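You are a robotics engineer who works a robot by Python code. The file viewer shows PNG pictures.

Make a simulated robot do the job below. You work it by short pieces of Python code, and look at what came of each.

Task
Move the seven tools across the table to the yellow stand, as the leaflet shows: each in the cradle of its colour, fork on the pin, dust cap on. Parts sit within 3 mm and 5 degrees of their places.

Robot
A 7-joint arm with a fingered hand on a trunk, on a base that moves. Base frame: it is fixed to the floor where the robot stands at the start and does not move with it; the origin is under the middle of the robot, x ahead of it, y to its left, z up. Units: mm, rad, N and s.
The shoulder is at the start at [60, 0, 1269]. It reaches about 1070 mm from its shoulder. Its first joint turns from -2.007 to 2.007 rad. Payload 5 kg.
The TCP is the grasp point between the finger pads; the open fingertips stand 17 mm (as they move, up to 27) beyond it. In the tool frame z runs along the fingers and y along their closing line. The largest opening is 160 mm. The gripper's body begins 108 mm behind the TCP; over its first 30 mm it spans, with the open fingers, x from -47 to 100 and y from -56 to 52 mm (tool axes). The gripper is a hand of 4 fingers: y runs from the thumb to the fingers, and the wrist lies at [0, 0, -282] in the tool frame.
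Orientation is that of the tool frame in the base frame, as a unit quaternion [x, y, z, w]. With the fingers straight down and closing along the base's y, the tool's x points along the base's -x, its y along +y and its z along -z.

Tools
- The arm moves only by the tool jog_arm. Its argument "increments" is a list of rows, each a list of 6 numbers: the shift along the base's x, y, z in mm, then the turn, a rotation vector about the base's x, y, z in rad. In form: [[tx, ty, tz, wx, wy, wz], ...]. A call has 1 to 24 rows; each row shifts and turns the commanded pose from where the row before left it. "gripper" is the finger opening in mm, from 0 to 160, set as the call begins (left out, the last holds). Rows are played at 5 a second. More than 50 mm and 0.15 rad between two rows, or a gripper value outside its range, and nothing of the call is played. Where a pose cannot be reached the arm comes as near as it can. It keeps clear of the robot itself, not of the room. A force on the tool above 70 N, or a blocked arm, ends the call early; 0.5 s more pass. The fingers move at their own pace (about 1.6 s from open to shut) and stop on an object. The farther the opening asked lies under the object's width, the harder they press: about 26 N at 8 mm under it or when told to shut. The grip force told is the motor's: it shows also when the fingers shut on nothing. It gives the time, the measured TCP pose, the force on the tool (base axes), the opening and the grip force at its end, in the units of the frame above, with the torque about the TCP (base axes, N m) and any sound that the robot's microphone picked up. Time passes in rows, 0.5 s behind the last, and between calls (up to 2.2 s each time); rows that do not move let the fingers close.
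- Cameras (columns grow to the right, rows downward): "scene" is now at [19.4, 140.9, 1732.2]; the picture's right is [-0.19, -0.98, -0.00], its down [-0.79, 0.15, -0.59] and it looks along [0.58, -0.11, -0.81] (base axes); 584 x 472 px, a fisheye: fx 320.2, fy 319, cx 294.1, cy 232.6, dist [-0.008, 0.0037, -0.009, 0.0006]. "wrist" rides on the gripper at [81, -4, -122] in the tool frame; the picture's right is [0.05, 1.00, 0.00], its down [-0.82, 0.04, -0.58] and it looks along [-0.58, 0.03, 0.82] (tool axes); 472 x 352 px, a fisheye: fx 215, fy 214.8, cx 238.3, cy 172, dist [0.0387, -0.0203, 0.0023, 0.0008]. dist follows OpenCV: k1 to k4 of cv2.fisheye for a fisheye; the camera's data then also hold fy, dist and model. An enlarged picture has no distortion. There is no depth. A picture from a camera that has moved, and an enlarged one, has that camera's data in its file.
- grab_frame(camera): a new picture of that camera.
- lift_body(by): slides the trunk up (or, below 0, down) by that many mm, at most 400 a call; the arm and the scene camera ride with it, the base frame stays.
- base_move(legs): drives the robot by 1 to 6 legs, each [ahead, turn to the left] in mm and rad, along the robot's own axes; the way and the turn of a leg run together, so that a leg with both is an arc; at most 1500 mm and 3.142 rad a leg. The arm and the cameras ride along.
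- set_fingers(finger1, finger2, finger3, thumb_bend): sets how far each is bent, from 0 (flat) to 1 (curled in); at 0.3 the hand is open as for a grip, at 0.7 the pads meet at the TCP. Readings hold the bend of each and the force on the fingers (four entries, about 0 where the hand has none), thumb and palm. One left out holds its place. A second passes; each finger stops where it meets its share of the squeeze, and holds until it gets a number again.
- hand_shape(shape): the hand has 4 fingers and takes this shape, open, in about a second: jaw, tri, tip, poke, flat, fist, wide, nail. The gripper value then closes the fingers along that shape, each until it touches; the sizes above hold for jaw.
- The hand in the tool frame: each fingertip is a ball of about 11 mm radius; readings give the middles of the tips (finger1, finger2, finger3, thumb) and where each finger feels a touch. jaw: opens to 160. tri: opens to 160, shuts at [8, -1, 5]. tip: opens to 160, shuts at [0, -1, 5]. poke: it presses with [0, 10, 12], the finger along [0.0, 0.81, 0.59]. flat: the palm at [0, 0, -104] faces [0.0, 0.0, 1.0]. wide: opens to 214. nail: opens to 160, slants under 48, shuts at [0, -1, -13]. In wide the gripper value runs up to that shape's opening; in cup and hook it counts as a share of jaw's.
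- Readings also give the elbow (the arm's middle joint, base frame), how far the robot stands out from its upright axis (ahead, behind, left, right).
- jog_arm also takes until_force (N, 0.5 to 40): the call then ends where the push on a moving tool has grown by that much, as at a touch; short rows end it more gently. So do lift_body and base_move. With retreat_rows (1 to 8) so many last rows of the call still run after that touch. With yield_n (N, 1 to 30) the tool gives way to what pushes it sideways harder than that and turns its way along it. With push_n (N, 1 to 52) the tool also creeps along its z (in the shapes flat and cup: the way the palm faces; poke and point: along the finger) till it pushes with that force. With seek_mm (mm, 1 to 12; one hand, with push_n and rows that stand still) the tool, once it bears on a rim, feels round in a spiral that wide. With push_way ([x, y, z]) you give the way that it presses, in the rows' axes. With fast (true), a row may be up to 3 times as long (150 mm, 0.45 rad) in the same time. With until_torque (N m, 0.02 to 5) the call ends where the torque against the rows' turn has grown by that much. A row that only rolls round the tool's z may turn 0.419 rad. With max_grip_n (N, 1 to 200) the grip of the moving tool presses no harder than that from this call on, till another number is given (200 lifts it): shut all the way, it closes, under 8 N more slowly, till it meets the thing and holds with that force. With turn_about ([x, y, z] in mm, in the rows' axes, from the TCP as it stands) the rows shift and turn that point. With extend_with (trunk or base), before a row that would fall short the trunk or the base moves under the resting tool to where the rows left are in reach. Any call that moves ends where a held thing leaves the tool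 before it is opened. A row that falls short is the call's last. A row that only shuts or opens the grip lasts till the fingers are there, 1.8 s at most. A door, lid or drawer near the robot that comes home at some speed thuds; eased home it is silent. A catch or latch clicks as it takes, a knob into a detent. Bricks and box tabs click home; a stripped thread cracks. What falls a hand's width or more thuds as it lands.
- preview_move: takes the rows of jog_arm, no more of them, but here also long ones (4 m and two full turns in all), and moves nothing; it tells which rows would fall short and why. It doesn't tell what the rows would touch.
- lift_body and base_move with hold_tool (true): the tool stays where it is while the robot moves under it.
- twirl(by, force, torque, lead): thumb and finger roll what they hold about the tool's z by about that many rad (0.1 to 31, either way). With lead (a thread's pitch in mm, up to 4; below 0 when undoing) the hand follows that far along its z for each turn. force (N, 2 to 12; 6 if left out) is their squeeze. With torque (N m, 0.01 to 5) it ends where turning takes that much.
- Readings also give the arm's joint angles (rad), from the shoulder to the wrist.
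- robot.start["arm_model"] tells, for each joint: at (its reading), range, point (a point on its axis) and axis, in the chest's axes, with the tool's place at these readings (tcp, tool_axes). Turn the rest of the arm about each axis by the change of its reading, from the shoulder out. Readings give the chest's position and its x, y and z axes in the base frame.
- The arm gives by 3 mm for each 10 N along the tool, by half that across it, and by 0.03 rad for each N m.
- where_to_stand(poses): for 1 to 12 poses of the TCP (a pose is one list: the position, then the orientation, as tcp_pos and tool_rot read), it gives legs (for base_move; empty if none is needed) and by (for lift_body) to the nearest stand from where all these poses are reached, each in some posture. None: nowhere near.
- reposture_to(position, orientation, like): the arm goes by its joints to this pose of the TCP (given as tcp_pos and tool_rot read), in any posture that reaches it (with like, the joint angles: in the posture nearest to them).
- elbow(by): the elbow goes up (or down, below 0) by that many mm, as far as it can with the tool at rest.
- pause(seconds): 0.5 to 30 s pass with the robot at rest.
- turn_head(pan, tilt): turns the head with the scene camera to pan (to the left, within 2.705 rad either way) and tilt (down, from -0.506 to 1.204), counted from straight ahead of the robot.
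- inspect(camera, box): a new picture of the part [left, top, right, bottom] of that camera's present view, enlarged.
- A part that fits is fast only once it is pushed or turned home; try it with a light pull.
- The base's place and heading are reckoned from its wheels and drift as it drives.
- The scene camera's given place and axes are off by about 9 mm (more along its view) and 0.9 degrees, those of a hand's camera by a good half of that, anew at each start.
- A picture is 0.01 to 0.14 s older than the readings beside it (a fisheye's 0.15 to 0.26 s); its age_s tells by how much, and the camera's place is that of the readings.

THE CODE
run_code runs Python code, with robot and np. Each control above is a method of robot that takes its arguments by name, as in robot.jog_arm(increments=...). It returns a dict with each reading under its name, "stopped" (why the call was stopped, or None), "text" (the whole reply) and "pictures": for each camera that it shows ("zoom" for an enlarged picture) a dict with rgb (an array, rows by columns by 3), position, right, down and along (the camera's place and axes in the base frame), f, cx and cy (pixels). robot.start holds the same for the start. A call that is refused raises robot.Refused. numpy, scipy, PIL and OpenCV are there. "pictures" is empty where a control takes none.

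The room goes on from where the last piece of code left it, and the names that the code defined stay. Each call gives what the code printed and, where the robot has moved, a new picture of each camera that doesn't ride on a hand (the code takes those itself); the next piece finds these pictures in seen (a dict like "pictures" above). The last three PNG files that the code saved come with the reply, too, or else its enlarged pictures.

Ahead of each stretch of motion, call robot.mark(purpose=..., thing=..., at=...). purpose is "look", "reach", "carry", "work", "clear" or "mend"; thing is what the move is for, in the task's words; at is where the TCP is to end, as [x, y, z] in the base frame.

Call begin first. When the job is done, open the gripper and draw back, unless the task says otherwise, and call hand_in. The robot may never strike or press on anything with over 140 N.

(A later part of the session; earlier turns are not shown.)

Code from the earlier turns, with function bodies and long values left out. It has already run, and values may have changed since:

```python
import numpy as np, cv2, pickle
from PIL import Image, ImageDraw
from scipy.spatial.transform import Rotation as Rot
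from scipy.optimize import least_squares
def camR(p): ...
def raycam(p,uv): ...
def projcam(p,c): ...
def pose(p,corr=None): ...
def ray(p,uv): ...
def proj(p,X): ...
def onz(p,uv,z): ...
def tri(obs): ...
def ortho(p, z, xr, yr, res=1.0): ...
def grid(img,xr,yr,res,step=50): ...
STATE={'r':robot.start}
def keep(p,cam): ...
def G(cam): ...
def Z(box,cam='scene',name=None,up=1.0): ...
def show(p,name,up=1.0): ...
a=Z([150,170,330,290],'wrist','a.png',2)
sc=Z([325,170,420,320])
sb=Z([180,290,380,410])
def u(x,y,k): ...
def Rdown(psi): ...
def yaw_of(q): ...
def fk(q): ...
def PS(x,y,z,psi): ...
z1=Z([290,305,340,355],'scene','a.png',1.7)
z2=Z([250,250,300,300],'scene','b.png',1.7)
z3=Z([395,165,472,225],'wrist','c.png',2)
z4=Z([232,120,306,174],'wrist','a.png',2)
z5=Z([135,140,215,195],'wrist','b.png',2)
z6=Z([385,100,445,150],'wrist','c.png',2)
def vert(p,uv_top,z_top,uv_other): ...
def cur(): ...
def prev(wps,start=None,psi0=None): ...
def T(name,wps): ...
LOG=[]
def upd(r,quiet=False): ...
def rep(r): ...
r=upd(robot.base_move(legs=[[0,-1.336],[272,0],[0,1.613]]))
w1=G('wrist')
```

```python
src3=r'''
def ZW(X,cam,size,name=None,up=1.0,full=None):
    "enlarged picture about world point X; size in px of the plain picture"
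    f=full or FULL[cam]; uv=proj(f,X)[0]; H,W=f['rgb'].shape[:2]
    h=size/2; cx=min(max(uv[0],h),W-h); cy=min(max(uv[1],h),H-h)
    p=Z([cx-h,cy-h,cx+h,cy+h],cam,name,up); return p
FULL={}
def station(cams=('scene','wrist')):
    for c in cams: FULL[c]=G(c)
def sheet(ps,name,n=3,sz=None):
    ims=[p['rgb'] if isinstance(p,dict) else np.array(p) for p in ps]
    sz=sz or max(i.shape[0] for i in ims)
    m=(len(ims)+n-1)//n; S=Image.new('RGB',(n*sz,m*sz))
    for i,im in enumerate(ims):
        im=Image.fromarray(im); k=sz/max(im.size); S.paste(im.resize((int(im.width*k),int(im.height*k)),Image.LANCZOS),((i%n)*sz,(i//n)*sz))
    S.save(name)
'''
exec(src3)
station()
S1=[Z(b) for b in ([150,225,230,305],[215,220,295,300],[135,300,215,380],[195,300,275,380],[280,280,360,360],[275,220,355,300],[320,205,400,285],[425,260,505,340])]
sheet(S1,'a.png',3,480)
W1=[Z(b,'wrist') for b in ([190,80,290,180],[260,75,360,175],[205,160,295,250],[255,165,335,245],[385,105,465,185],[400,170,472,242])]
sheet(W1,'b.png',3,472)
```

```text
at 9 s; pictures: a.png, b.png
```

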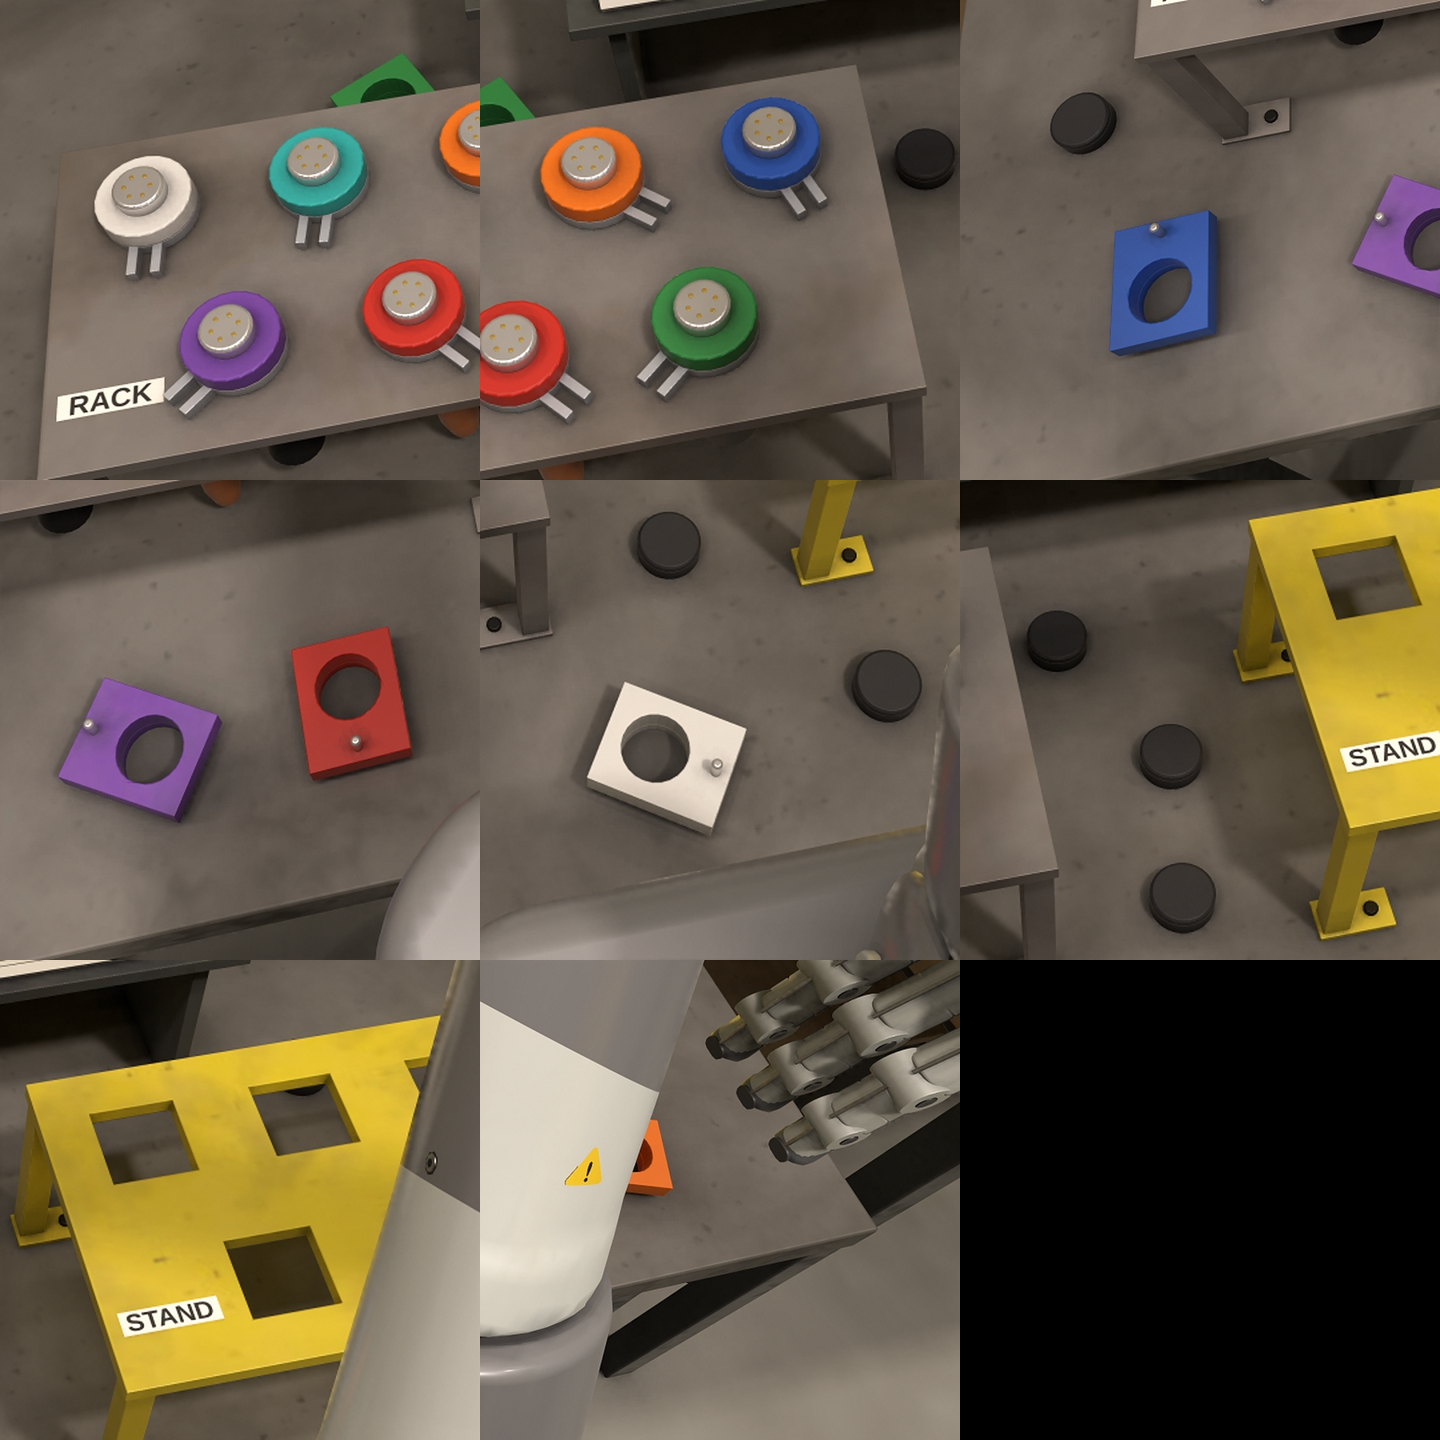

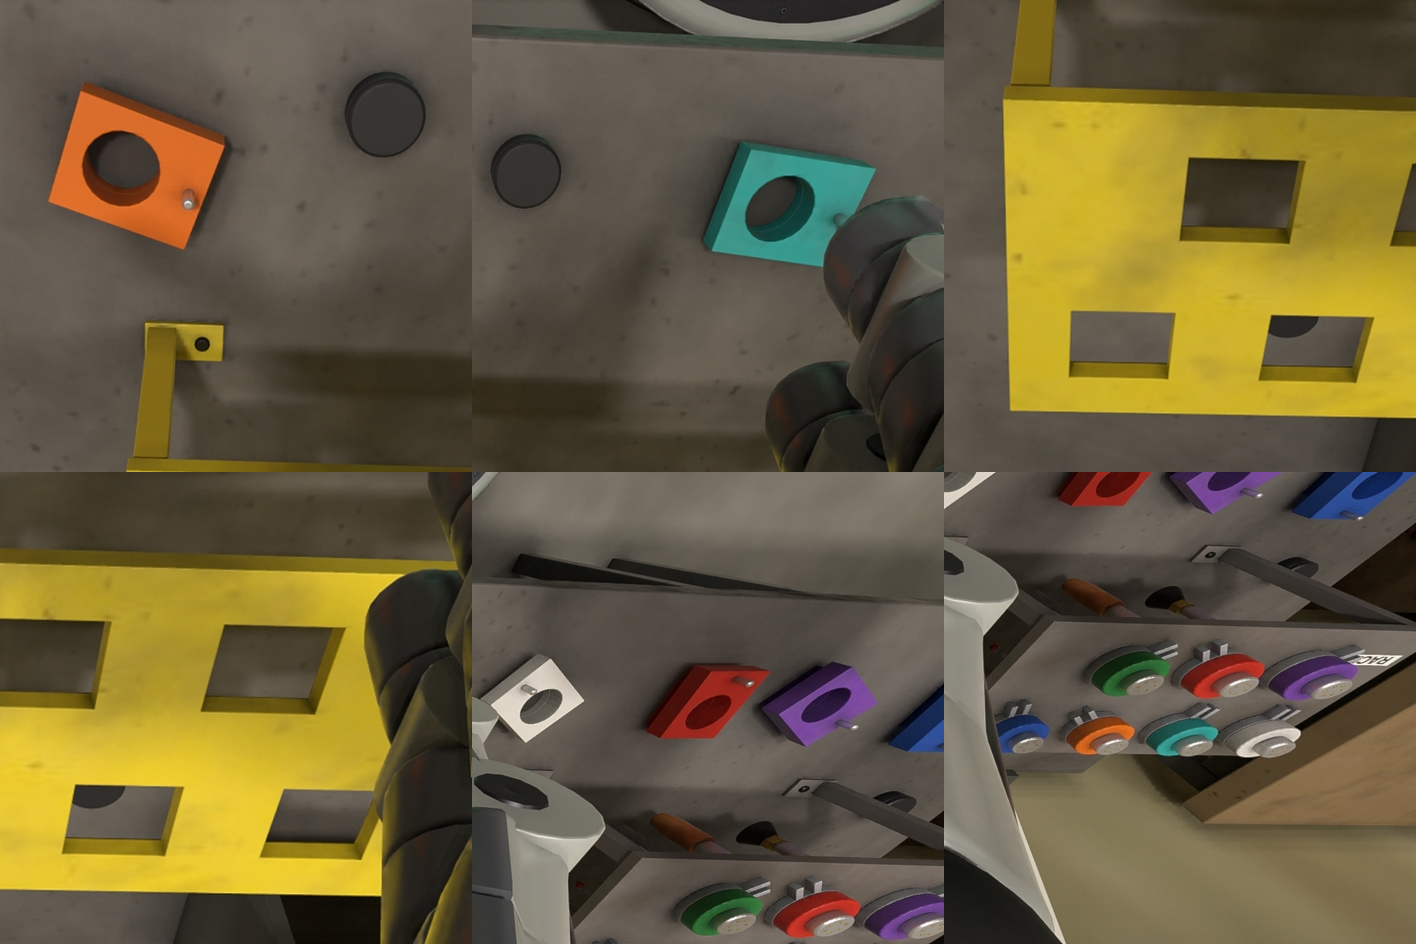

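```python
src4=r'''
from scipy.ndimage import map_coordinates, gaussian_filter1d
PAR={}; PRI={}; OBJ={}; OBS=[]
def addpar(n,v,s,mean=None):
    PAR[n]=np.array(v,float); PRI[n]=(np.array(v if mean is None else mean,float),np.array(s,float)*np.ones(len(v)))
addpar('scene',[0]*6,[5,5,9,.01,.01,.01]); addpar('wrist',[0]*6,[3,3,5,.006,.006,.006]); addpar('odo',[0]*3,[10,10,.03])
def stn(p):
    n='st_%s_%.1f'%(p['cam'],p['t'])
    if n not in PAR: addpar(n,[0]*6,[.5,.5,.5,.0015,.0015,.0015])
    return n
def rv(v): return cv2.Rodrigues(np.array(v,float))[0]
def Rz(a): c,s=np.cos(a),np.sin(a); return np.array([[c,-s,0],[s,c,0],[0,0,1.]])
def pose(p,corr=None):
    if '_R' not in p: p['_R']=camR(p); p['_o']=np.array(p['position'],float)
    R=p['_R']; c=PAR[p['cam']]; a=PAR[stn(p)]
    o=p['_o']+R@c[:3]+a[:3]; R=rv(a[3:])@R@rv(c[3:])
    if p['t']<1:
        d=PAR['odo']; Q=Rz(d[2]); o=Q@o+[d[0],d[1],0]; R=Q@R
    return o,R
def opose(n,v=None):
    v=PAR[n] if v is None else v; zr=OBJ[n].get('zref')
    t=v[:3].copy()
    if zr: t[2]+=PAR[zr][0]
    return rv([v[3],v[4],0])@Rz(v[5]),t
# curves: ('l',x0,y0,x1,y1,z) material on the left of the direction ; ('c',cx,cy,r,sign,z) sign +1 material inside
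def rect(x0,x1,y0,y1,z,hole=False):
    P=[(x0,y0),(x1,y0),(x1,y1),(x0,y1)]
    if hole: P=P[::-1]
    return [('l',*P[i],*P[(i+1)%4],z) for i in range(4)]
addpar('cd',[29.5,44,29.5,19.3],2); addpar('sd',[100,198,24.2,95.5,52,-52,0,0],3); addpar('kd',[18.3],1)
def holes():
    d=PAR['sd']; return [(d[4],d[6]+d[3]*(1.5-i)) for i in range(4)]+[(d[5],d[7]+d[3]*(1-i)) for i in range(3)]
def m_cradle():
    a,b,w,r=PAR['cd']; return rect(-a,b,-w,w,0)+[('c',0,0,r,-1,0)]
def m_stand():
    d=PAR['sd']; C=rect(-d[0],d[0],-d[1],d[1],0)
    for x,y in holes(): C+=rect(x-d[2],x+d[2],y-d[2],y+d[2],0,True)
    return C
def m_cap(): return [('c',0,0,PAR['kd'][0],1,0)]
MODEL={'cradle':(m_cradle,['cd']),'stand':(m_stand,['sd']),'cap':(m_cap,['kd'])}
def samples(C,step,margin=2.5):
    P=[];N=[];K=[]
    for k,c in enumerate(C):
        if c[0]=='l':
            a=np.array(c[1:3]); b=np.array(c[3:5]); L=np.linalg.norm(b-a); e=(b-a)/L
            m=min(margin,L/4)
            for s in np.linspace(m,L-m,int(np.clip(L/step,3,45))):
                P.append([*(a+e*s),c[5]]); N.append([e[1],-e[0],0]); K.append(k)
        else:
            for t in np.linspace(0,2*np.pi,int(max(2*np.pi*c[3]/step,24)),endpoint=False):
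                e=np.array([np.cos(t),np.sin(t)]); P.append([*(np.array(c[1:3])+e*c[3]),c[5]]); N.append([*(e*c[4]),0]); K.append(k)
    return np.array(P),np.array(N),np.array(K)
def cres(C,K,o,d):
    "o,d in object frame; signed distance (outward +)"
    A=np.array([[c[0]=='l',*c[1:]] for c in C],float)[K]
    t=(A[:,5]-o[2])/d[:,2]; x=o[0]+t*d[:,0]; y=o[1]+t*d[:,1]
    ex=A[:,3]-A[:,1]; ey=A[:,4]-A[:,2]; L=np.hypot(ex,ey)+1e-9
    return np.where(A[:,0]>0,((x-A[:,1])*ey-(y-A[:,2])*ex)/L,(np.hypot(x-A[:,1],y-A[:,2])-A[:,3])*A[:,4])
def samp(p,uv):
    if '_f' not in p: p['_f']=p['rgb'].astype(np.float32)
    sh=uv.shape[:-1]; uv=uv.reshape(-1,2)
    out=np.stack([map_coordinates(p['_f'][...,c],[uv[:,1],uv[:,0]],order=1,mode='nearest') for c in range(3)],-1)
    H,W=p['rgb'].shape[:2]; ok=(uv[:,0]>1)&(uv[:,0]<W-2)&(uv[:,1]>1)&(uv[:,1]<H-2)
    return out.reshape(sh+(3,)),ok.reshape(sh)
def iscol(c,col):
    c=np.asarray(c,np.float32); sh=c.shape[:-1]
    h=cv2.cvtColor(c.reshape(-1,1,3)/255,cv2.COLOR_RGB2HSV).reshape(sh+(3,)); H,S,V=h[...,0],h[...,1],h[...,2]
    def hr(a,b): return ((H-a)%360)<((b-a)%360)
    return {'red':hr(348,12)&(S>.5)&(V>.3),'orange':hr(13,35)&(S>.6)&(V>.4),'yellow':hr(40,62)&(S>.55)&(V>.45),'green':hr(100,150)&(S>.4)&(V>.2),
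     'teal':hr(158,190)&(S>.4)&(V>.3),'blue':hr(205,238)&(S>.4)&(V>.25),'purple':hr(255,295)&(S>.35)&(V>.25),'white':(S<.25)&(V>.62),'black':(V<.33)&(S<.3)}[col]
def find_edges(p,n,v,W,step=2.0,only=None):
    R,t=opose(n,v); C=MODEL[OBJ[n]['model']][0](); P,N,K=samples(C,step)
    if only is not None: m=only(P,N,K); P,N,K=P[m],N[m],K[m]
    uv0=proj(p,P@R.T+t); H_,W_=p['rgb'].shape[:2]
    m=(uv0[:,0]>3)&(uv0[:,0]<W_-4)&(uv0[:,1]>3)&(uv0[:,1]<H_-4); P,N,K,uv0=P[m],N[m],K[m],uv0[m]
    if len(P)==0: return None
    Tn=np.c_[-N[:,1],N[:,0],N[:,2]]
    du=proj(p,(P+N*.1)@R.T+t)-uv0; dt=proj(p,(P+Tn*.1)@R.T+t)-uv0; dt/=np.linalg.norm(dt,axis=1)[:,None]
    nn=np.c_[dt[:,1],-dt[:,0]]; sc=(du*nn).sum(1)*10; nn*=np.sign(sc)[:,None]; sc=np.abs(sc)   # px per mm
    Wp=float(np.clip(W*np.median(sc),3.0,25)); s=np.arange(-Wp-2.5,Wp+2.51,.25)
    uv=uv0[:,None]+nn[:,None]*s[None,:,None]
    c=0
    for o_ in(-1,0,1):
        c_,ok=samp(p,uv+dt[:,None]*o_); c=c+c_/3
    ok=ok.all(1); col=OBJ[n]['col']
    ref=c[:,:6].mean(1); ok&=iscol(ref,col)
    g=np.linalg.norm(gaussian_filter1d(c,2.2,axis=1,order=1),axis=2)*4
    thr=OBJ[n].get('thr',5.0); U=[];KK=[];SC=[]
    for i in np.where(ok)[0]:
        gi=g[i]; th=max(thr,.4*gi[8:-8].max())
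        pk=np.where((gi[1:-1]>=gi[:-2])&(gi[1:-1]>gi[2:])&(gi[1:-1]>th))[0]+1; pk=pk[(pk>=8)&(pk<len(s)-8)]
        if len(pk)==0: continue
        j=pk[0]; den=gi[j-1]-2*gi[j]+gi[j+1]; e=s[j]+.25*.5*(gi[j-1]-gi[j+1])/den
        U.append(uv0[i]+nn[i]*e); KK.append(K[i]); SC.append(sc[i])
    if len(U)<6: return None
    U=np.array(U); return dict(p=p,obj=n,uv=U,K=np.array(KK),d=raycam(p,U),sc=np.array(SC),kind='edge')
def resid(ob,v=None):
    o,Rc=pose(ob['p']); R,t=opose(ob['obj'],v)
    o=(o-t)@R; d=ob['d']@Rc.T@R
    if ob['kind']=='edge': return cres(MODEL[OBJ[ob['obj']]['model']][0](),ob['K'],o,d)
    if ob['kind']=='pt':
        P=ob['P']() if callable(ob['P']) else ob['P']; q=P-o; q/=np.linalg.norm(q,axis=1)[:,None]
        Q=q@R.T@Rc; return ((Q[:,:2]/Q[:,2:]-ob['d'][:,:2]/ob['d'][:,2:])*ob['L']).ravel()
    return ob['fn'](ob,o,d)
def coarse(p,n,v,rng=22,yaws=(0,)):
    C=MODEL[OBJ[n]['model']][0](); P,N,K=samples(C,4); best=(-1e9,v)
    mask=iscol(p['rgb'],OBJ[n]['col']).astype(np.float32); gr=p['rgb'].astype(np.float32)
    H,W=mask.shape
    for dy in yaws:
        v1=v.copy(); v1[5]+=np.radians(dy); R,t=opose(n,v1)
        g=np.arange(-rng,rng+.1,1.5); D=np.array([[a,b,0] for a in g for b in g])
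        def at(Q):
            uv=np.round(proj(p,((Q@R.T+t)[None]+D[:,None]).reshape(-1,3))).astype(int)
            ok=(uv[:,0]>=0)&(uv[:,0]<W)&(uv[:,1]>=0)&(uv[:,1]<H); a=np.clip(uv[:,1],0,H-1); b=np.clip(uv[:,0],0,W-1)
            return mask[a,b]*ok,gr[a,b],ok
        mi,ci,oi=at(P-N*1.5); mo,co,oo=at(P+N*1.5)
        sc=(mi*oo*np.clip(np.linalg.norm(ci-co,axis=1)/40,0,1)*(1+.5*(ci.sum(1)>co.sum(1)))).reshape(len(D),-1).sum(1)
        j=sc.argmax()
        if sc[j]>best[0]: v2=v1.copy(); v2[:3]+=D[j]; best=(sc[j],v2)
    return best[1]
def local(p,n,v=None,rng=0,yaws=(0,),Ws=(3,2,1.2,.8),free=(0,1,2,5),only=None,step=2.0):
    v=PAR[n].copy() if v is None else v.copy()
    if rng: v=coarse(p,n,v,rng,yaws)
    free=list(free); ob=None; v0=v.copy(); ps=np.array([8,8,4,.03,.03,.08])
    for W in Ws:
        ob=find_edges(p,n,v,W,step,only)
        if ob is None: return None
        def f(x):
            w=v.copy(); w[free]=x; return np.r_[resid(ob,w)/(W*.2),(x-v0[free])/ps[free]*.7]
        v[free]=least_squares(f,v[free],loss='cauchy',x_scale=ps[free]).x
    r=resid(ob,v); m=np.abs(r)<np.maximum(.3,.7/ob['sc'])
    for k in ('uv','K','d','sc'): ob[k]=ob[k][m]
    if m.sum()<8: return None
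    cnt=np.bincount(ob['K'])[ob['K']]
    ob['sig']=np.hypot(.25/ob['sc'],.06)*np.sqrt(np.maximum(cnt/4,1)); ob['v']=v; ob['rms']=float(np.sqrt(np.mean(r[m]**2)))
    return ob
def deps(ob):
    p=ob['p']; n=ob['obj']; D=[p['cam'],stn(p),n]+MODEL[OBJ[n]['model']][1]+ob.get('deps',[])
    if p['t']<1: D.append('odo')
    if OBJ[n].get('zref'): D.append(OBJ[n]['zref'])
    return list(dict.fromkeys(D))
def BA(obs=None,free=None,it=5,verbose=False,cov=False):
    obs=OBS if obs is None else obs
    names=[]
    for ob in obs:
        for n in deps(ob):
            if n not in names and (free is None or free(n)): names.append(n)
    idx={}; N=0
    for n in names:
        k=np.where(PRI[n][1]>0)[0]; idx[n]=(k,np.arange(N,N+len(k))); N+=len(k)
    for _ in range(it):
        A=np.zeros((N,N)); b=np.zeros(N); tot=0; cnt=0
        for ob in obs:
            D=[n for n in deps(ob) if n in idx]
            if not D: continue
            r0=resid(ob); J=[]; I=[]
            for n in D:
                for k,i in zip(*idx[n]):
                    h=min(PRI[n][1][k],1.)*1e-3; PAR[n][k]+=h; J.append((resid(ob)-r0)/h); PAR[n][k]-=h; I.append(i)
            if not I: continue
            z=r0/ob['sig']; c=max(2.0,2*np.median(np.abs(z))); w=1/ob['sig']/np.sqrt(1+(z/c)**2)
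            J=np.array(J).T*w[:,None]; A[np.ix_(I,I)]+=J.T@J; b[I]-=J.T@(r0*w); tot+=(r0**2).sum(); cnt+=len(r0)
        for n in names:
            k,i=idx[n]; s=PRI[n][1][k]; A[i,i]+=1/s**2; b[i]-=(PAR[n][k]-PRI[n][0][k])/s**2
        x=np.linalg.solve(A,b)
        for n in names: k,i=idx[n]; PAR[n][k]+=x[i]
        if verbose: print('rms %.3f'%np.sqrt(tot/cnt),end='; ')
    S=np.sqrt(np.diag(np.linalg.inv(A))); SD={}
    for n in names: SD[n]=np.zeros(len(PAR[n])); SD[n][idx[n][0]]=S[idx[n][1]]
    return SD
def overlay(p,names=(),obs=(),up=1.0):
    im=Image.fromarray(p['rgb']); im=im.resize((int(im.width*up),int(im.height*up)),Image.LANCZOS); d=ImageDraw.Draw(im)
    for n in names:
        R,t=opose(n); P,N,K=samples(MODEL[OBJ[n]['model']][0](),1.5,0)
        for a,b in (proj(p,P@R.T+t)+.5)*up-.5:
            if 0<a<im.width and 0<b<im.height: d.point((a+.5,b+.5),fill=(255,0,255))
    for ob in obs:
        if ob and ob['p'] is p:
            for a,b in (ob['uv']+.5)*up-.5: d.ellipse((a-.7,b-.7,a+.9,b+.9),fill=(0,255,0) if OBJ[ob['obj']]['col'] not in('green','teal') else (255,0,0))
    return im
def pv(n,SD=None):
    v=PAR[n].copy(); 
    if n in OBJ: v[:3]=opose(n)[1]
    k=np.ones(len(v))
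    if len(v)==6: k[3:]=180/np.pi
    print(n,(v*k).round(2),'' if SD is None or n not in SD else '+- %s'%(SD[n]*k).round(2))
'''
open('ba.py','w').write(src4); exec(src4)
addpar('zc',[776],10); addpar('zk',[766],10)
def addobj(n,model,col,v,s,zref=None,**kw):
    v=np.array(v,float); v[3:]=np.radians(v[3:]); addpar(n,v,s); OBJ[n]=dict(model=model,col=col,zref=zref,**kw)
addobj('stand','stand','yellow',[633,-397,892,0,0,16.3],[50,50,20,0,0,.2])
for c,(x,y,yaw) in dict(red=(325,18,199),purple=(287,130,79),blue=(242,298,17),white=(383,-157,258),teal=(407,-392,100),orange=(505,-660,88),green=(692,220,230)).items():
    addobj('c_'+c,'cradle',c,[x,y,0,0,0,yaw],[50,50,0,0,0,.3],'zc')
todo=[(S1[2],'c_blue'),(S1[3],'c_red'),(S1[3],'c_purple'),(S1[4],'c_white'),(S1[5],'stand'),(S1[6],'stand'),(S1[0],'c_green'),
 (W1[0],'c_orange'),(W1[1],'c_teal'),(W1[2],'stand'),(W1[3],'stand'),(W1[4],'c_white'),(W1[4],'c_red'),(W1[4],'c_purple'),
 (a,'stand'),(z4,'c_teal'),(z5,'c_orange'),(z6,'c_red'),(z6,'c_purple'),(z1,'c_red'),(sc,'stand'),(sb,'c_blue'),(sb,'c_purple')]
new=[]
for p,n in todo:
    ob=local(p,n,rng=27,yaws=(-1.5,0,1.5) if n=='stand' else (-8,-4,0,4,8))
    if ob: v=ob['v']; print(p['id'],n,v[:3],np.degrees(v[5]).round(2),len(ob['K']),round(ob['rms'],3)); new.append(ob)
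    else: print(p['id'],n,'fail')
ps=list({id(p):p for p,n in todo}.values())
sheet([overlay(p,obs=new) for p in ps],'a.png',5,380)
```

```text
22 c_blue [250.61 298.14   5.63] 17.03 171 0.149
23 c_red [335.53  22.46   6.8 ] 197.81 174 0.142
23 c_purple [293.3  132.85   2.79] 76.55 169 0.109
24 c_white [ 382.51 -149.98    9.86] 251.66 190 0.055
25 stand [ 625.03 -397.12  930.08] 15.74 102 0.161
26 stand [ 636.11 -399.29  914.03] 15.24 144 0.111
20 c_green [686.36 215.39   7.15] 223.66 82 0.073
28 c_orange [ 498.55 -655.35   -0.04] 86.53 190 0.088
29 c_teal [ 410.47 -391.69   -4.66] 99.42 172 0.105
30 stand [ 632.64 -402.39  892.26] 15.64 180 0.217
31 stand [ 633.62 -402.05  892.08] 14.44 114 0.179
32 c_white [ 375.28 -144.62  -10.7 ] 251.51 177 0.276
32 c_red [327.55  29.35 -12.77] 196.84 188 0.322
32 c_purple [285.12 133.92 -10.25] 75.92 181 0.47
2 stand [ 628.13 -398.51  893.48] 16.43 461 0.499
11 c_teal [ 408.95 -391.54   -2.76] 100.27 189 0.098
12 c_orange [ 500.28 -653.41    0.38] 87.56 187 0.123
13 c_red [320.96  25.16  -8.57] 197.85 179 0.206
13 c_purple [277.01 136.6  -10.91] 77.04 186 0.256
8 c_red [329.48  20.18   6.54] 198.56 185 0.133
5 stand [ 631.95 -390.38  920.19] 16.29 152 0.337
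7 c_blue [242.15 295.94  -0.92] 17.94 186 0.297
7 c_purple [286.19 129.25   1.47] 77.63 150 0.244
at 9 s; pictures: a.png
```

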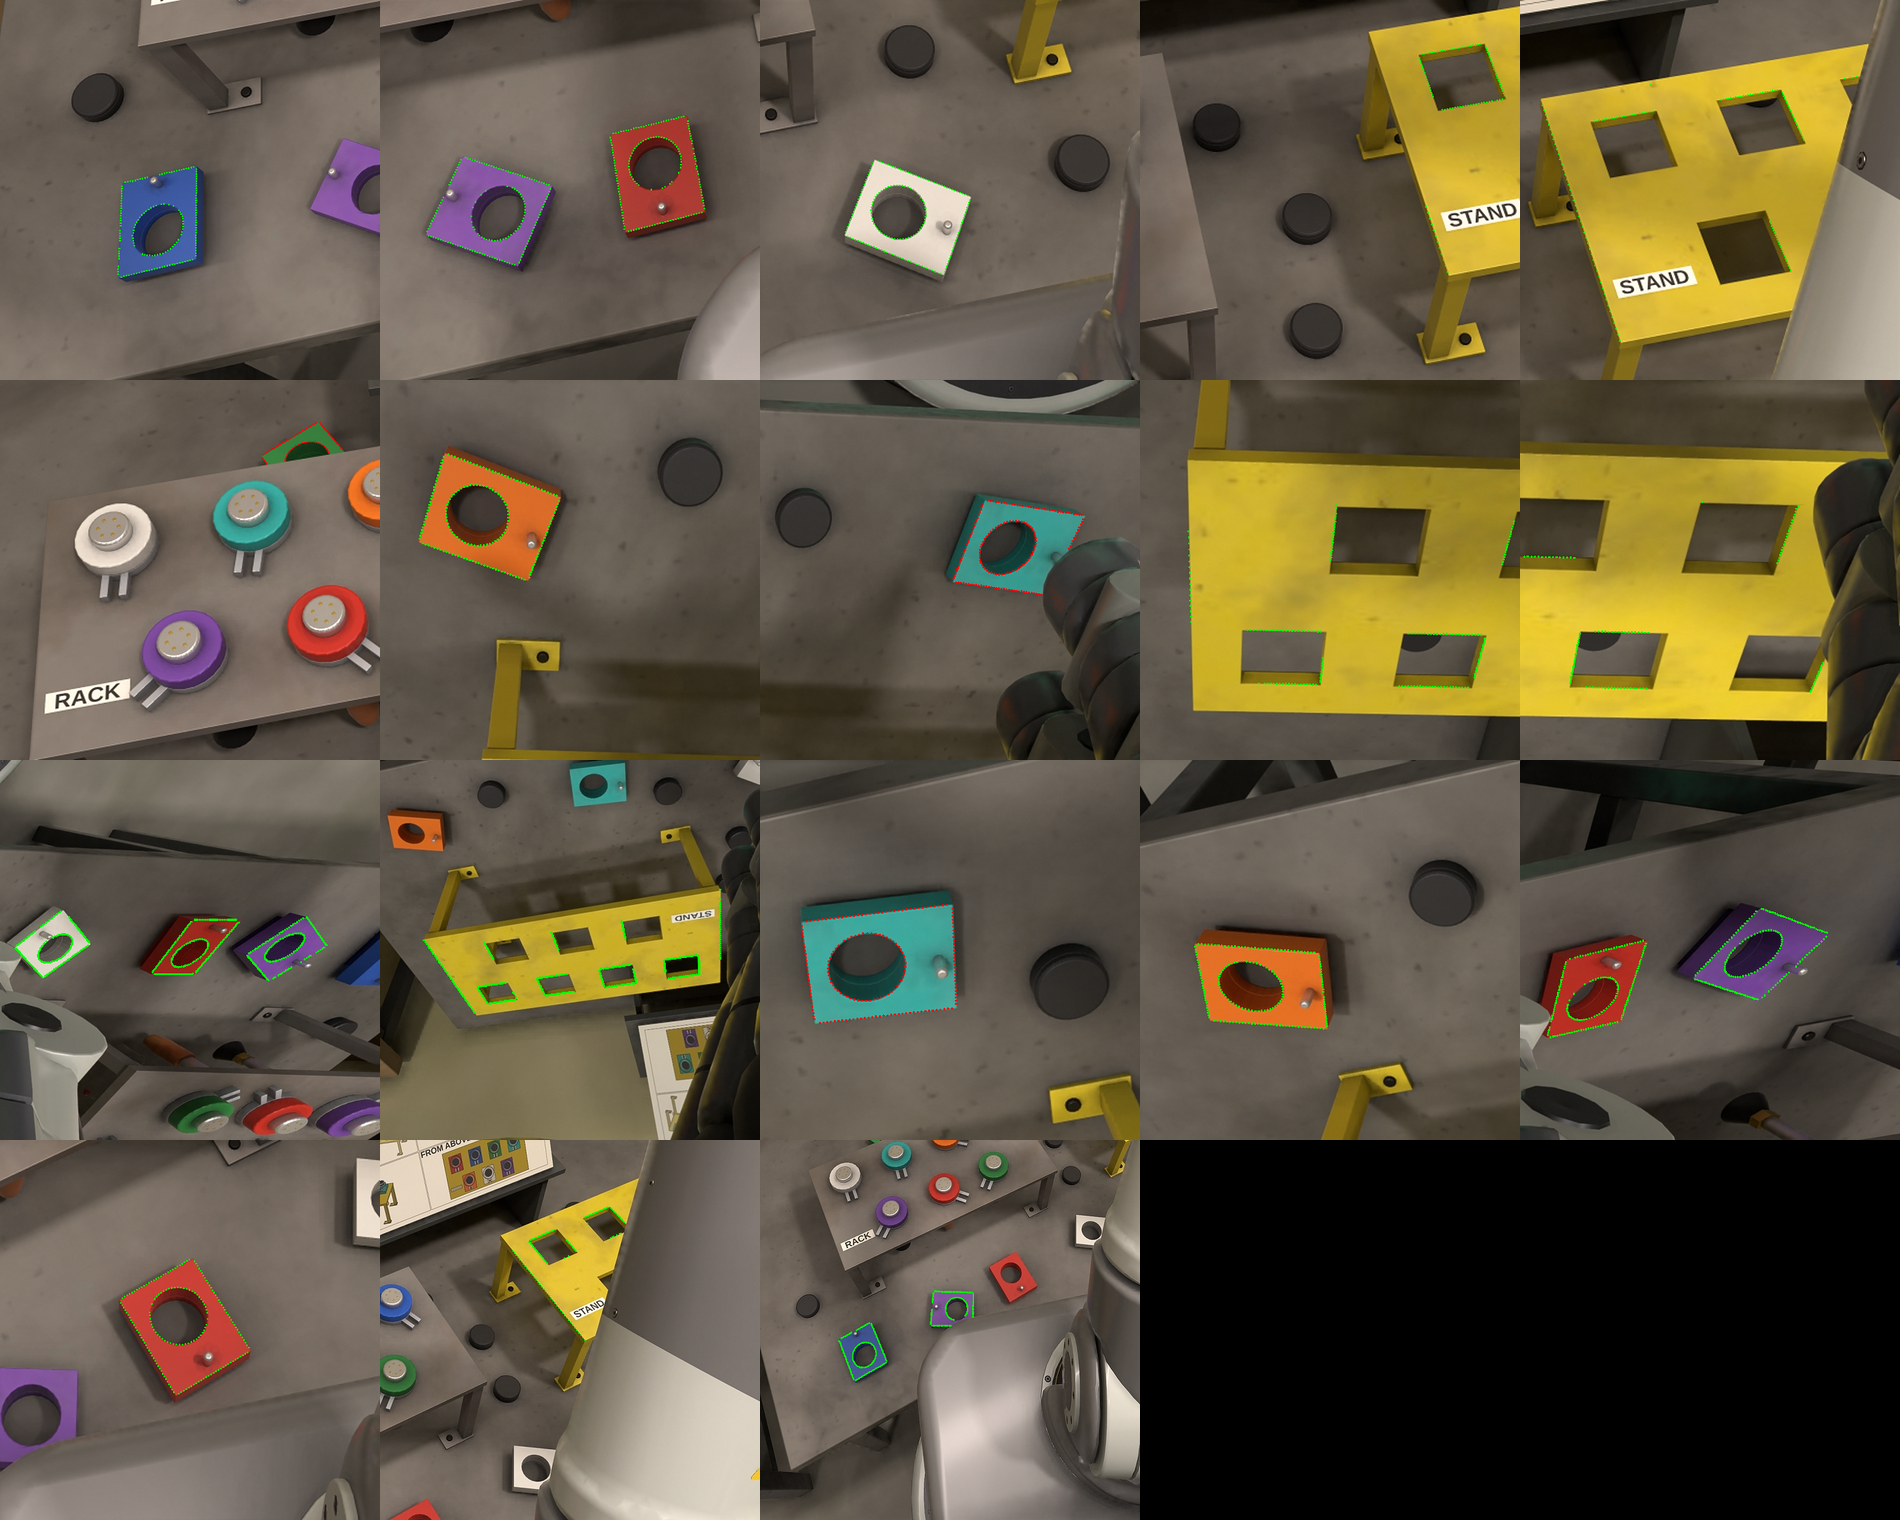

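```python
addpar('sd',[100,198,24.0,95.3,48,-47.5,0,0],3)
OBS[:]=[o for o in new if o['obj']!='stand']
for p,n in todo:
    if n!='stand': continue
    ob=local(p,n,rng=27,yaws=(-1.5,-.75,0,.75),Ws=(4,3,2,1.5))
    v=ob['v']; print(p['id'],n,v[:3],np.degrees(v[5]).round(2),len(ob['K']),round(ob['rms'],3)); OBS.append(ob)
SD=BA(verbose=True,it=6); print()
def redo(Ws=(1.5,1.0)):
    for i,ob in enumerate(OBS):
        if ob['kind']=='edge':
            o2=local(ob['p'],ob['obj'],Ws=Ws,only=ob.get('only'))
            if o2: o2['only']=ob.get('only'); OBS[i]=o2
redo(); SD=BA(verbose=True,it=5); print()
for n in SD: pv(n,SD)
print([(o['p']['id'],o['obj'],len(o['K']),round(o['rms'],2),round(float(np.sqrt(np.mean(resid(o)**2))),2)) for o in OBS])
sheet([overlay(o['p'],['stand'],[o]) for o in OBS if o['obj']=='stand'],'a.png',3,500)
```

```text
25 stand [ 632.67 -397.1   924.09] 15.51 71 0.163
26 stand [ 631.38 -395.51  924.94] 15.42 132 0.154
30 stand [ 633.69 -403.02  894.7 ] 15.76 211 0.207
31 stand [ 632.28 -404.31  896.07] 15.82 208 0.186
2 stand [ 631.35 -397.23  893.77] 16.54 708 0.411
5 stand [ 632.76 -387.33  924.04] 16.51 198 0.388
rms 7.355; rms 1.399; rms 0.478; rms 0.228; rms 0.227; rms 0.229; 
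rms 0.196; rms 0.187; rms 0.187; rms 0.187; rms 0.187; 
scene [ 4.67  2.87 13.44 -0.38 -0.1   0.29] +- [3.63 2.98 5.42 0.07 0.17 0.22]
st_scene_9.3 [ 0.2   0.07 -0.38 -0.02 -0.    0.05] +- [0.46 0.47 0.4  0.06 0.06 0.07]
c_blue [247.33 288.37 787.9    0.     0.    16.83] +- [4.92 5.71 0.   0.   0.   0.29]
cd [28.93 42.96 28.9  18.96] +- [0.19 0.28 0.19 0.12]
zc [787.9] +- [4.6]
c_red [329.61  17.88 787.9    0.     0.   197.61] +- [3.99 4.27 0.   0.   0.   0.28]
c_purple [287.84 125.42 787.9    0.     0.    76.39] +- [4.33 4.81 0.   0.   0.   0.28]
c_white [ 376.12 -151.18  787.9     0.      0.    251.53] +- [3.57 3.52 0.   0.   0.   0.28]
c_green [672.76 205.77 787.9    0.     0.   223.16] +- [5.   5.74 0.   0.   0.   0.34]
wrist [ 1.87  0.7  -0.38 -0.61  0.59  0.37] +- [2.72 2.61 4.04 0.06 0.16 0.22]
st_wrist_9.3 [-0.22 -0.07 -0.12  0.02 -0.02  0.02] +- [0.46 0.47 0.37 0.06 0.06 0.07]
c_orange [ 497.48 -646.49  787.9     0.      0.     86.34] +- [3.45 2.98 0.   0.   0.   0.28]
c_teal [ 410.93 -389.28  787.9     0.      0.     99.35] +- [3.25 2.82 0.   0.   0.   0.28]
st_wrist_0.0 [ 0.24  0.06  0.13  0.03 -0.01 -0.02] +- [0.47 0.46 0.37 0.06 0.06 0.07]
odo [ 7.77  0.6  -0.01] +- [1.73 1.76 0.  ]
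st_scene_0.0 [-0.22 -0.06  0.33  0.03  0.   -0.06] +- [0.47 0.46 0.4  0.06 0.06 0.07]
stand [ 633.55 -397.78  903.43    0.      0.     15.09] +- [3.76 3.25 4.17 0.   0.   0.27]
sd [100.2  195.11  24.46  94.09  48.1  -48.05  -0.02  -0.08] +- [0.65 1.26 0.16 0.61 0.31 0.31 0.04 0.05]
[(22, 'c_blue', 177, 0.13, 0.14), (23, 'c_red', 180, 0.13, 0.15), (23, 'c_purple', 181, 0.12, 0.13), (24, 'c_white', 185, 0.09, 0.1), (20, 'c_green', 79, 0.06, 0.07), (28, 'c_orange', 185, 0.06, 0.07), (29, 'c_teal', 168, 0.07, 0.11), (32, 'c_white', 180, 0.19, 0.22), (32, 'c_red', 180, 0.28, 0.25), (32, 'c_purple', 180, 0.3, 0.3), (11, 'c_teal', 185, 0.08, 0.11), (12, 'c_orange', 184, 0.12, 0.14), (13, 'c_red', 183, 0.17, 0.18), (13, 'c_purple', 182, 0.19, 0.2), (8, 'c_red', 183, 0.09, 0.11), (7, 'c_blue', 179, 0.25, 0.28), (7, 'c_purple', 146, 0.21, 0.26), (25, 'stand', 154, 0.12, 0.1), (26, 'stand', 377, 0.17, 0.09), (30, 'stand', 378, 0.13, 0.11), (31, 'stand', 369, 0.15, 0.11), (2, 'stand', 852, 0.25, 0.3), (5, 'stand', 280, 0.15, 0.08)]
at 9 s; pictures: a.png
```

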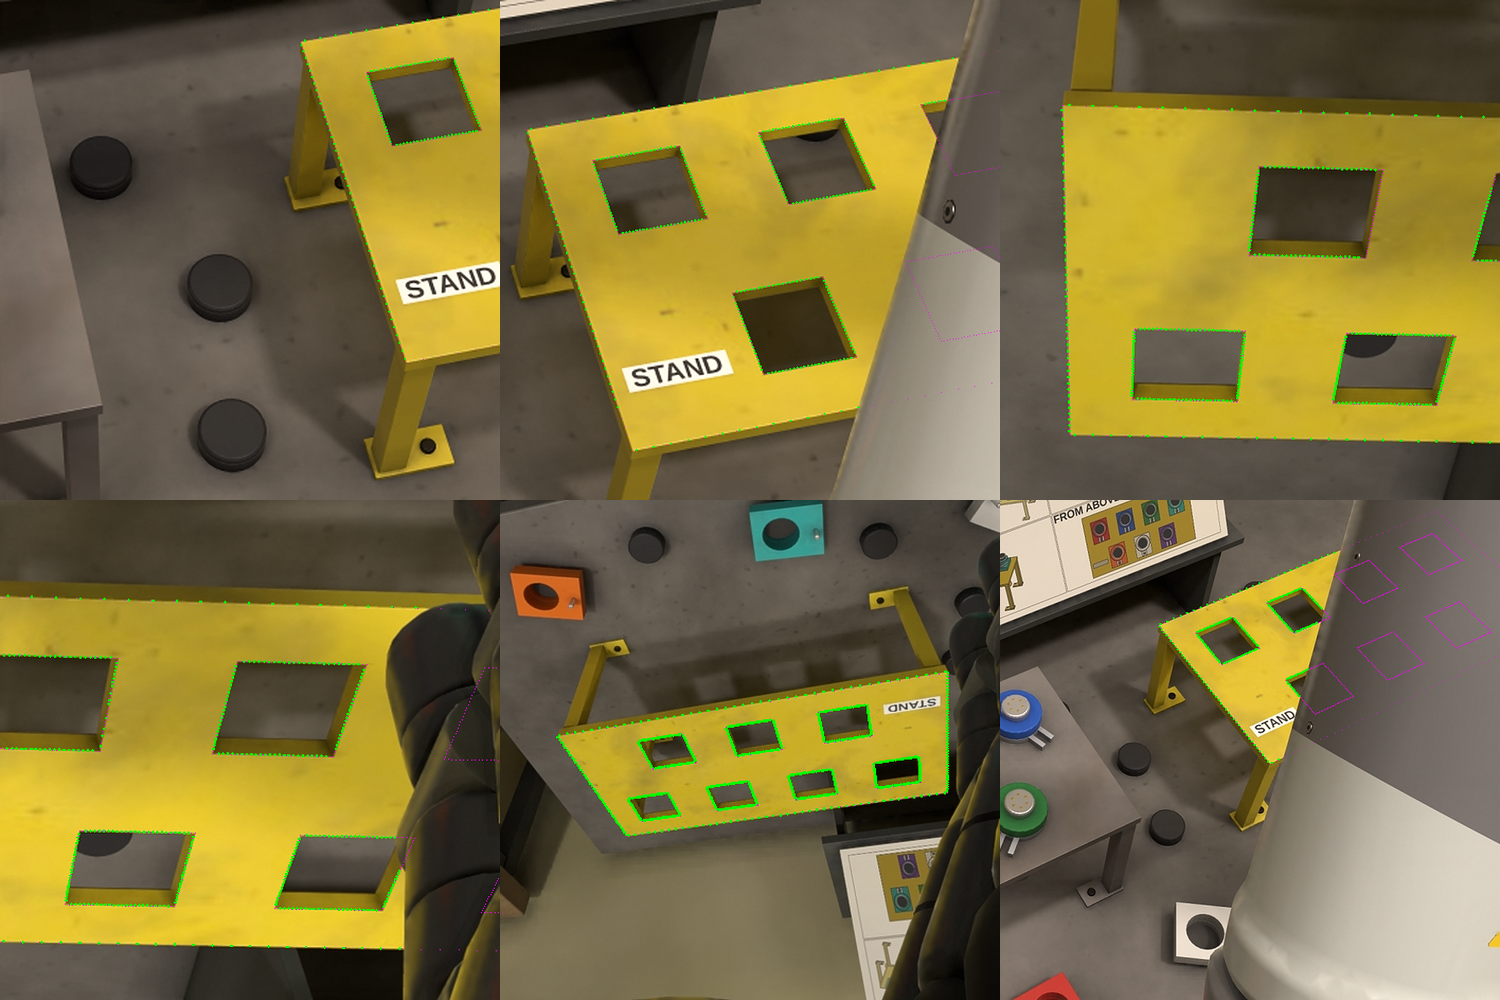

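```python
src5=r'''
from scipy import ndimage as ndi
addpar('td',[8.5,0.0],[1,.1])                 # dot radius, dot angle offset
addpar('fd',[3.8,8.8,44,-24],[1,1,3,4])       # fork inner, outer, tip, z of top
addpar('zt',[942],10)
def dotsP():
    r,a0=PAR['td']; a=np.radians(30+60*np.arange(6))+a0; return np.c_[r*np.cos(a),r*np.sin(a),np.zeros(6)]
def m_tool():
    i,o,t,z=PAR['fd']; C=[]
    for y0,y1 in((i,o),(-o,-i)): C+=[('l',30,y0,t,y0,z),('l',t,y0,t,y1,z),('l',t,y1,30,y1,z)]
    return C
MODEL['tool']=(m_tool,['td','fd'])
_iscol=iscol
def iscol(c,col):
    if col=='steel':
        c=np.asarray(c,np.float32); V=c.max(-1); return (V>125)&((V-c.min(-1))/np.maximum(V,1)<.17)
    return _iscol(c,col)
def find_dots(p,n,v=None,rng=6,res=.1,yawr=28):
    v=PAR[n].copy() if v is None else v.copy(); R,t=opose(n,v)
    g=np.arange(-(rng+11),rng+11+1e-6,res); X,Y=np.meshgrid(g,g,indexing='ij')
    uv=proj(p,np.c_[X.ravel(),Y.ravel(),np.zeros(X.size)]@R.T+t).reshape(X.shape+(2,))
    c,ok=samp(p,uv); gold=(c[...,0]+c[...,1])/2-c[...,2]
    d=ndi.gaussian_filter(gold,.45/res)-ndi.median_filter(gold[::4,::4],13).repeat(4,0).repeat(4,1)[:len(g),:len(g)]
    d=np.clip(d,0,None)*ok; dc=np.clip(d,0,30); best=(-1,)
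    P=dotsP(); m=int(rng/res); c0=len(g)//2
    for a in np.radians(np.arange(-yawr,yawr+1,2.)):
        Q=np.round((P@Rz(a).T)[:,:2]/res).astype(int)
        S=np.stack([dc[c0+i-m:c0+i+m+1,c0+j-m:c0+j+m+1] for i,j in Q]); S=np.sort(S,0)[:5].sum(0)
        k=np.unravel_index(S.argmax(),S.shape)
        if S[k]>best[0]: best=(S[k],a,(np.array(k)-m)*res)
    Q=(P@Rz(best[1]).T)[:,:2]+best[2]; U=[];K=[]
    for k,q in enumerate(Q):
        for it in range(4):
            mm=np.hypot(X-q[0],Y-q[1])<1.9; mx=d[mm].max()
            w=np.clip(d-.35*mx,0,None)*mm
            if mx<7: break
            q=np.array([(w*X).sum(),(w*Y).sum()])/w.sum()
        if mx>=7 and np.linalg.norm(q-Q[k])<1.0: U.append(proj(p,np.r_[q,0]@R.T+t)[0]); K.append(k)
    if len(K)<4: return None
    K=np.array(K); U=np.array(U); o,Rc=pose(p); L=float((t-o)@Rc[:,2])
    ob=dict(p=p,obj=n,uv=U,K=K,d=raycam(p,U),kind='pt',P=(lambda K=K:dotsP()[K]),L=L,sig=np.hypot(.25*L/p['f'],.04)*np.ones(2*len(K)))
    def f(x): w=v.copy(); w[[0,1,5]]=x; return resid(ob,w)
    v[[0,1,5]]=least_squares(f,v[[0,1,5]],x_scale=[1,1,.05]).x; ob['v']=v; ob['rms']=float(np.sqrt(np.mean(resid(ob,v)**2)))
    return ob
'''
exec(src5)
k=584/480
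for c,(p,uv,fk_) in dict(white=(S1[0],(139,189),(143,277)),teal=(S1[0],(313,160),(314,245)),purple=(S1[0],(225,327),(176,408)),red=(S1[0],(409,294),(475,365)),
    orange=(S1[1],(108,160),(183,213)),blue=(S1[1],(289,129),(333,207)),green=(S1[1],(222,303),(170,386))).items():
    X=onz(p,np.array(uv)*k,942); F=onz(p,np.array(fk_)*k,918); yaw=np.degrees(np.arctan2(*(F-X)[1::-1]))%360
    addobj('t_'+c,'tool','steel',[X[0],X[1],0,0,0,yaw],[30,30,0,0,0,.5],'zt'); print(c,X,yaw)
newt=[]
for p,ns in ((S1[0],'white teal purple red'),(S1[1],'orange blue green red'),(z2,'teal orange red green purple'),(z3,'red purple teal white')):
    for c in ns.split():
        ob=find_dots(p,'t_'+c,rng=10 if p is z3 else 5)
        if ob: print(p['id'],c,ob['v'][:2],np.degrees(ob['v'][5]).round(1),len(ob['K']),round(ob['rms'],2)); newt.append(ob)
        else: print(p['id'],c,'fail')
sheet([overlay(p,['t_'+c for c in 'white teal purple red orange blue green'.split()],newt,1.3) for p in (S1[0],S1[1],z2,z3)],'a.png',2,700)
```

```text
white [504.65 275.03 942.  ] 189.1138233214508
teal [528.83 183.87 942.  ] 185.95019345791243
purple [424.97 205.17 942.  ] 147.10712173900626
red [449.58 113.47 942.  ] 232.83972606933997
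orange [554.34  92.56 942.  ] 248.35946268257428
blue [579.16   1.04 942.  ] 218.18240450211584
green [474.38  21.63 942.  ] 145.55755455230403
20 white fail
20 teal fail
20 purple fail
20 red fail
21 orange fail
21 blue fail
21 green fail
21 red fail
9 teal fail
9 orange fail
9 red fail
9 green fail
9 purple fail
10 red fail
10 purple fail
10 teal fail
10 white fail
at 9 s; pictures: a.png
```

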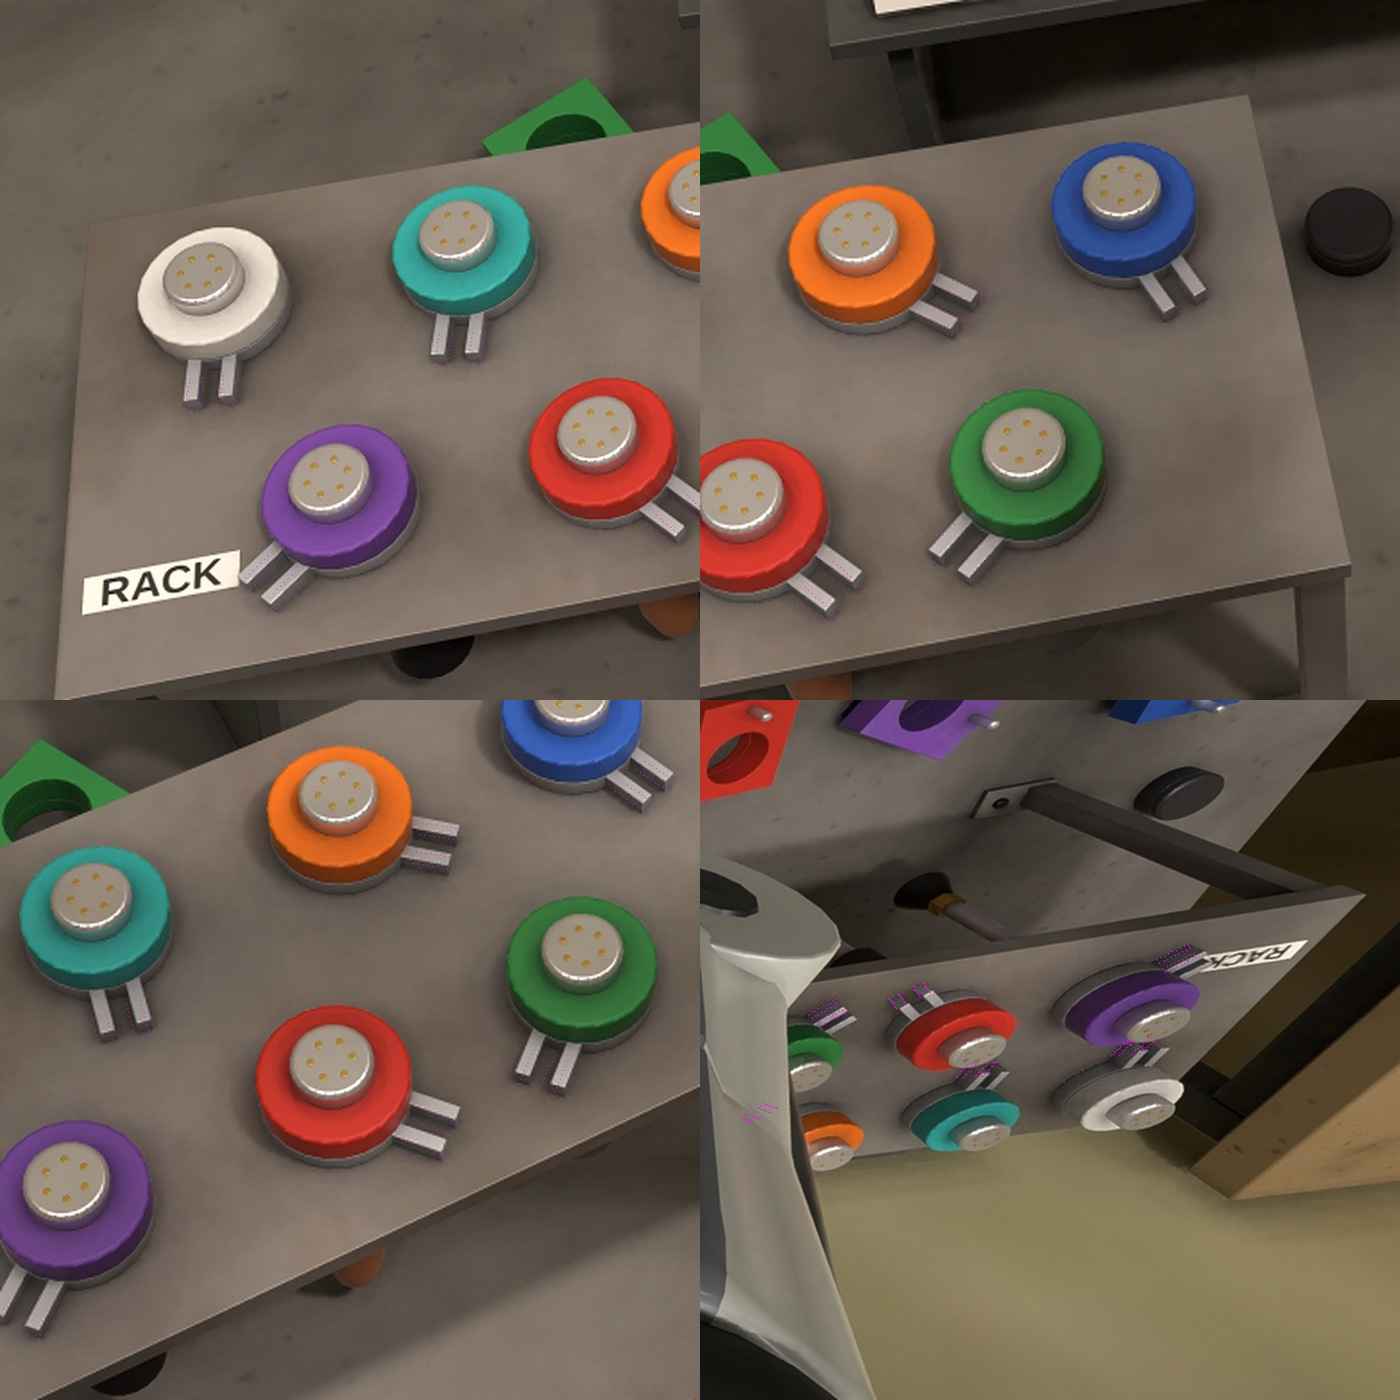

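```python
k=992/584
D=onz(z2,[u(*q,k) for q in [(481,485),(499,505),(488,529),(457,534),(440,513),(451,488)]],942); c=D.mean(0)
print(c,np.linalg.norm(D-c,axis=1),np.degrees(np.arctan2(D[:,1]-c[1],D[:,0]-c[0]))%360)
print(z2['rgb'][296:304,290:298].reshape(-1,3).T)
```

```text
[450.01 111.31 942.  ] [6.83 7.04 7.01 7.1  6.95 7.2 ] [326.39 266.33 208.92 146.18  86.69  27.3 ]
[[159 157 163 168 170 168 166 167 160 156 167 169 168 180 181 167 165 162 166 175 183 194 190 169 169 167 166 177 191 194 184 170 168 168 169 170 171 174 172
  168 168 170 169 166 161 163 165 166 167 167 168 166 166 165 166 167 168 167 167 167 167 166 164 166]
 [140 129 128 129 129 130 136 147 140 128 131 127 126 142 150 146 146 135 131 136 144 158 161 149 152 145 138 146 160 166 162 153 154 151 149 149 151 155 155
  153 155 156 154 151 147 149 152 153 153 154 155 153 154 153 154 154 155 154 154 154 154 155 152 154]
 [111  84  66  56  55  60  82 115 110  80  65  51  46  67  93 112 119  93  72  64  68  89 110 118 131 113  92  89 101 113 123 128 137 129 120 114 114 123 130
  134 140 140 136 132 128 131 135 137 138 139 141 139 139 139 139 139 140 139 140 140 140 140 138 139]]
at 9 s; pictures: none, as the robot has not moved
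```

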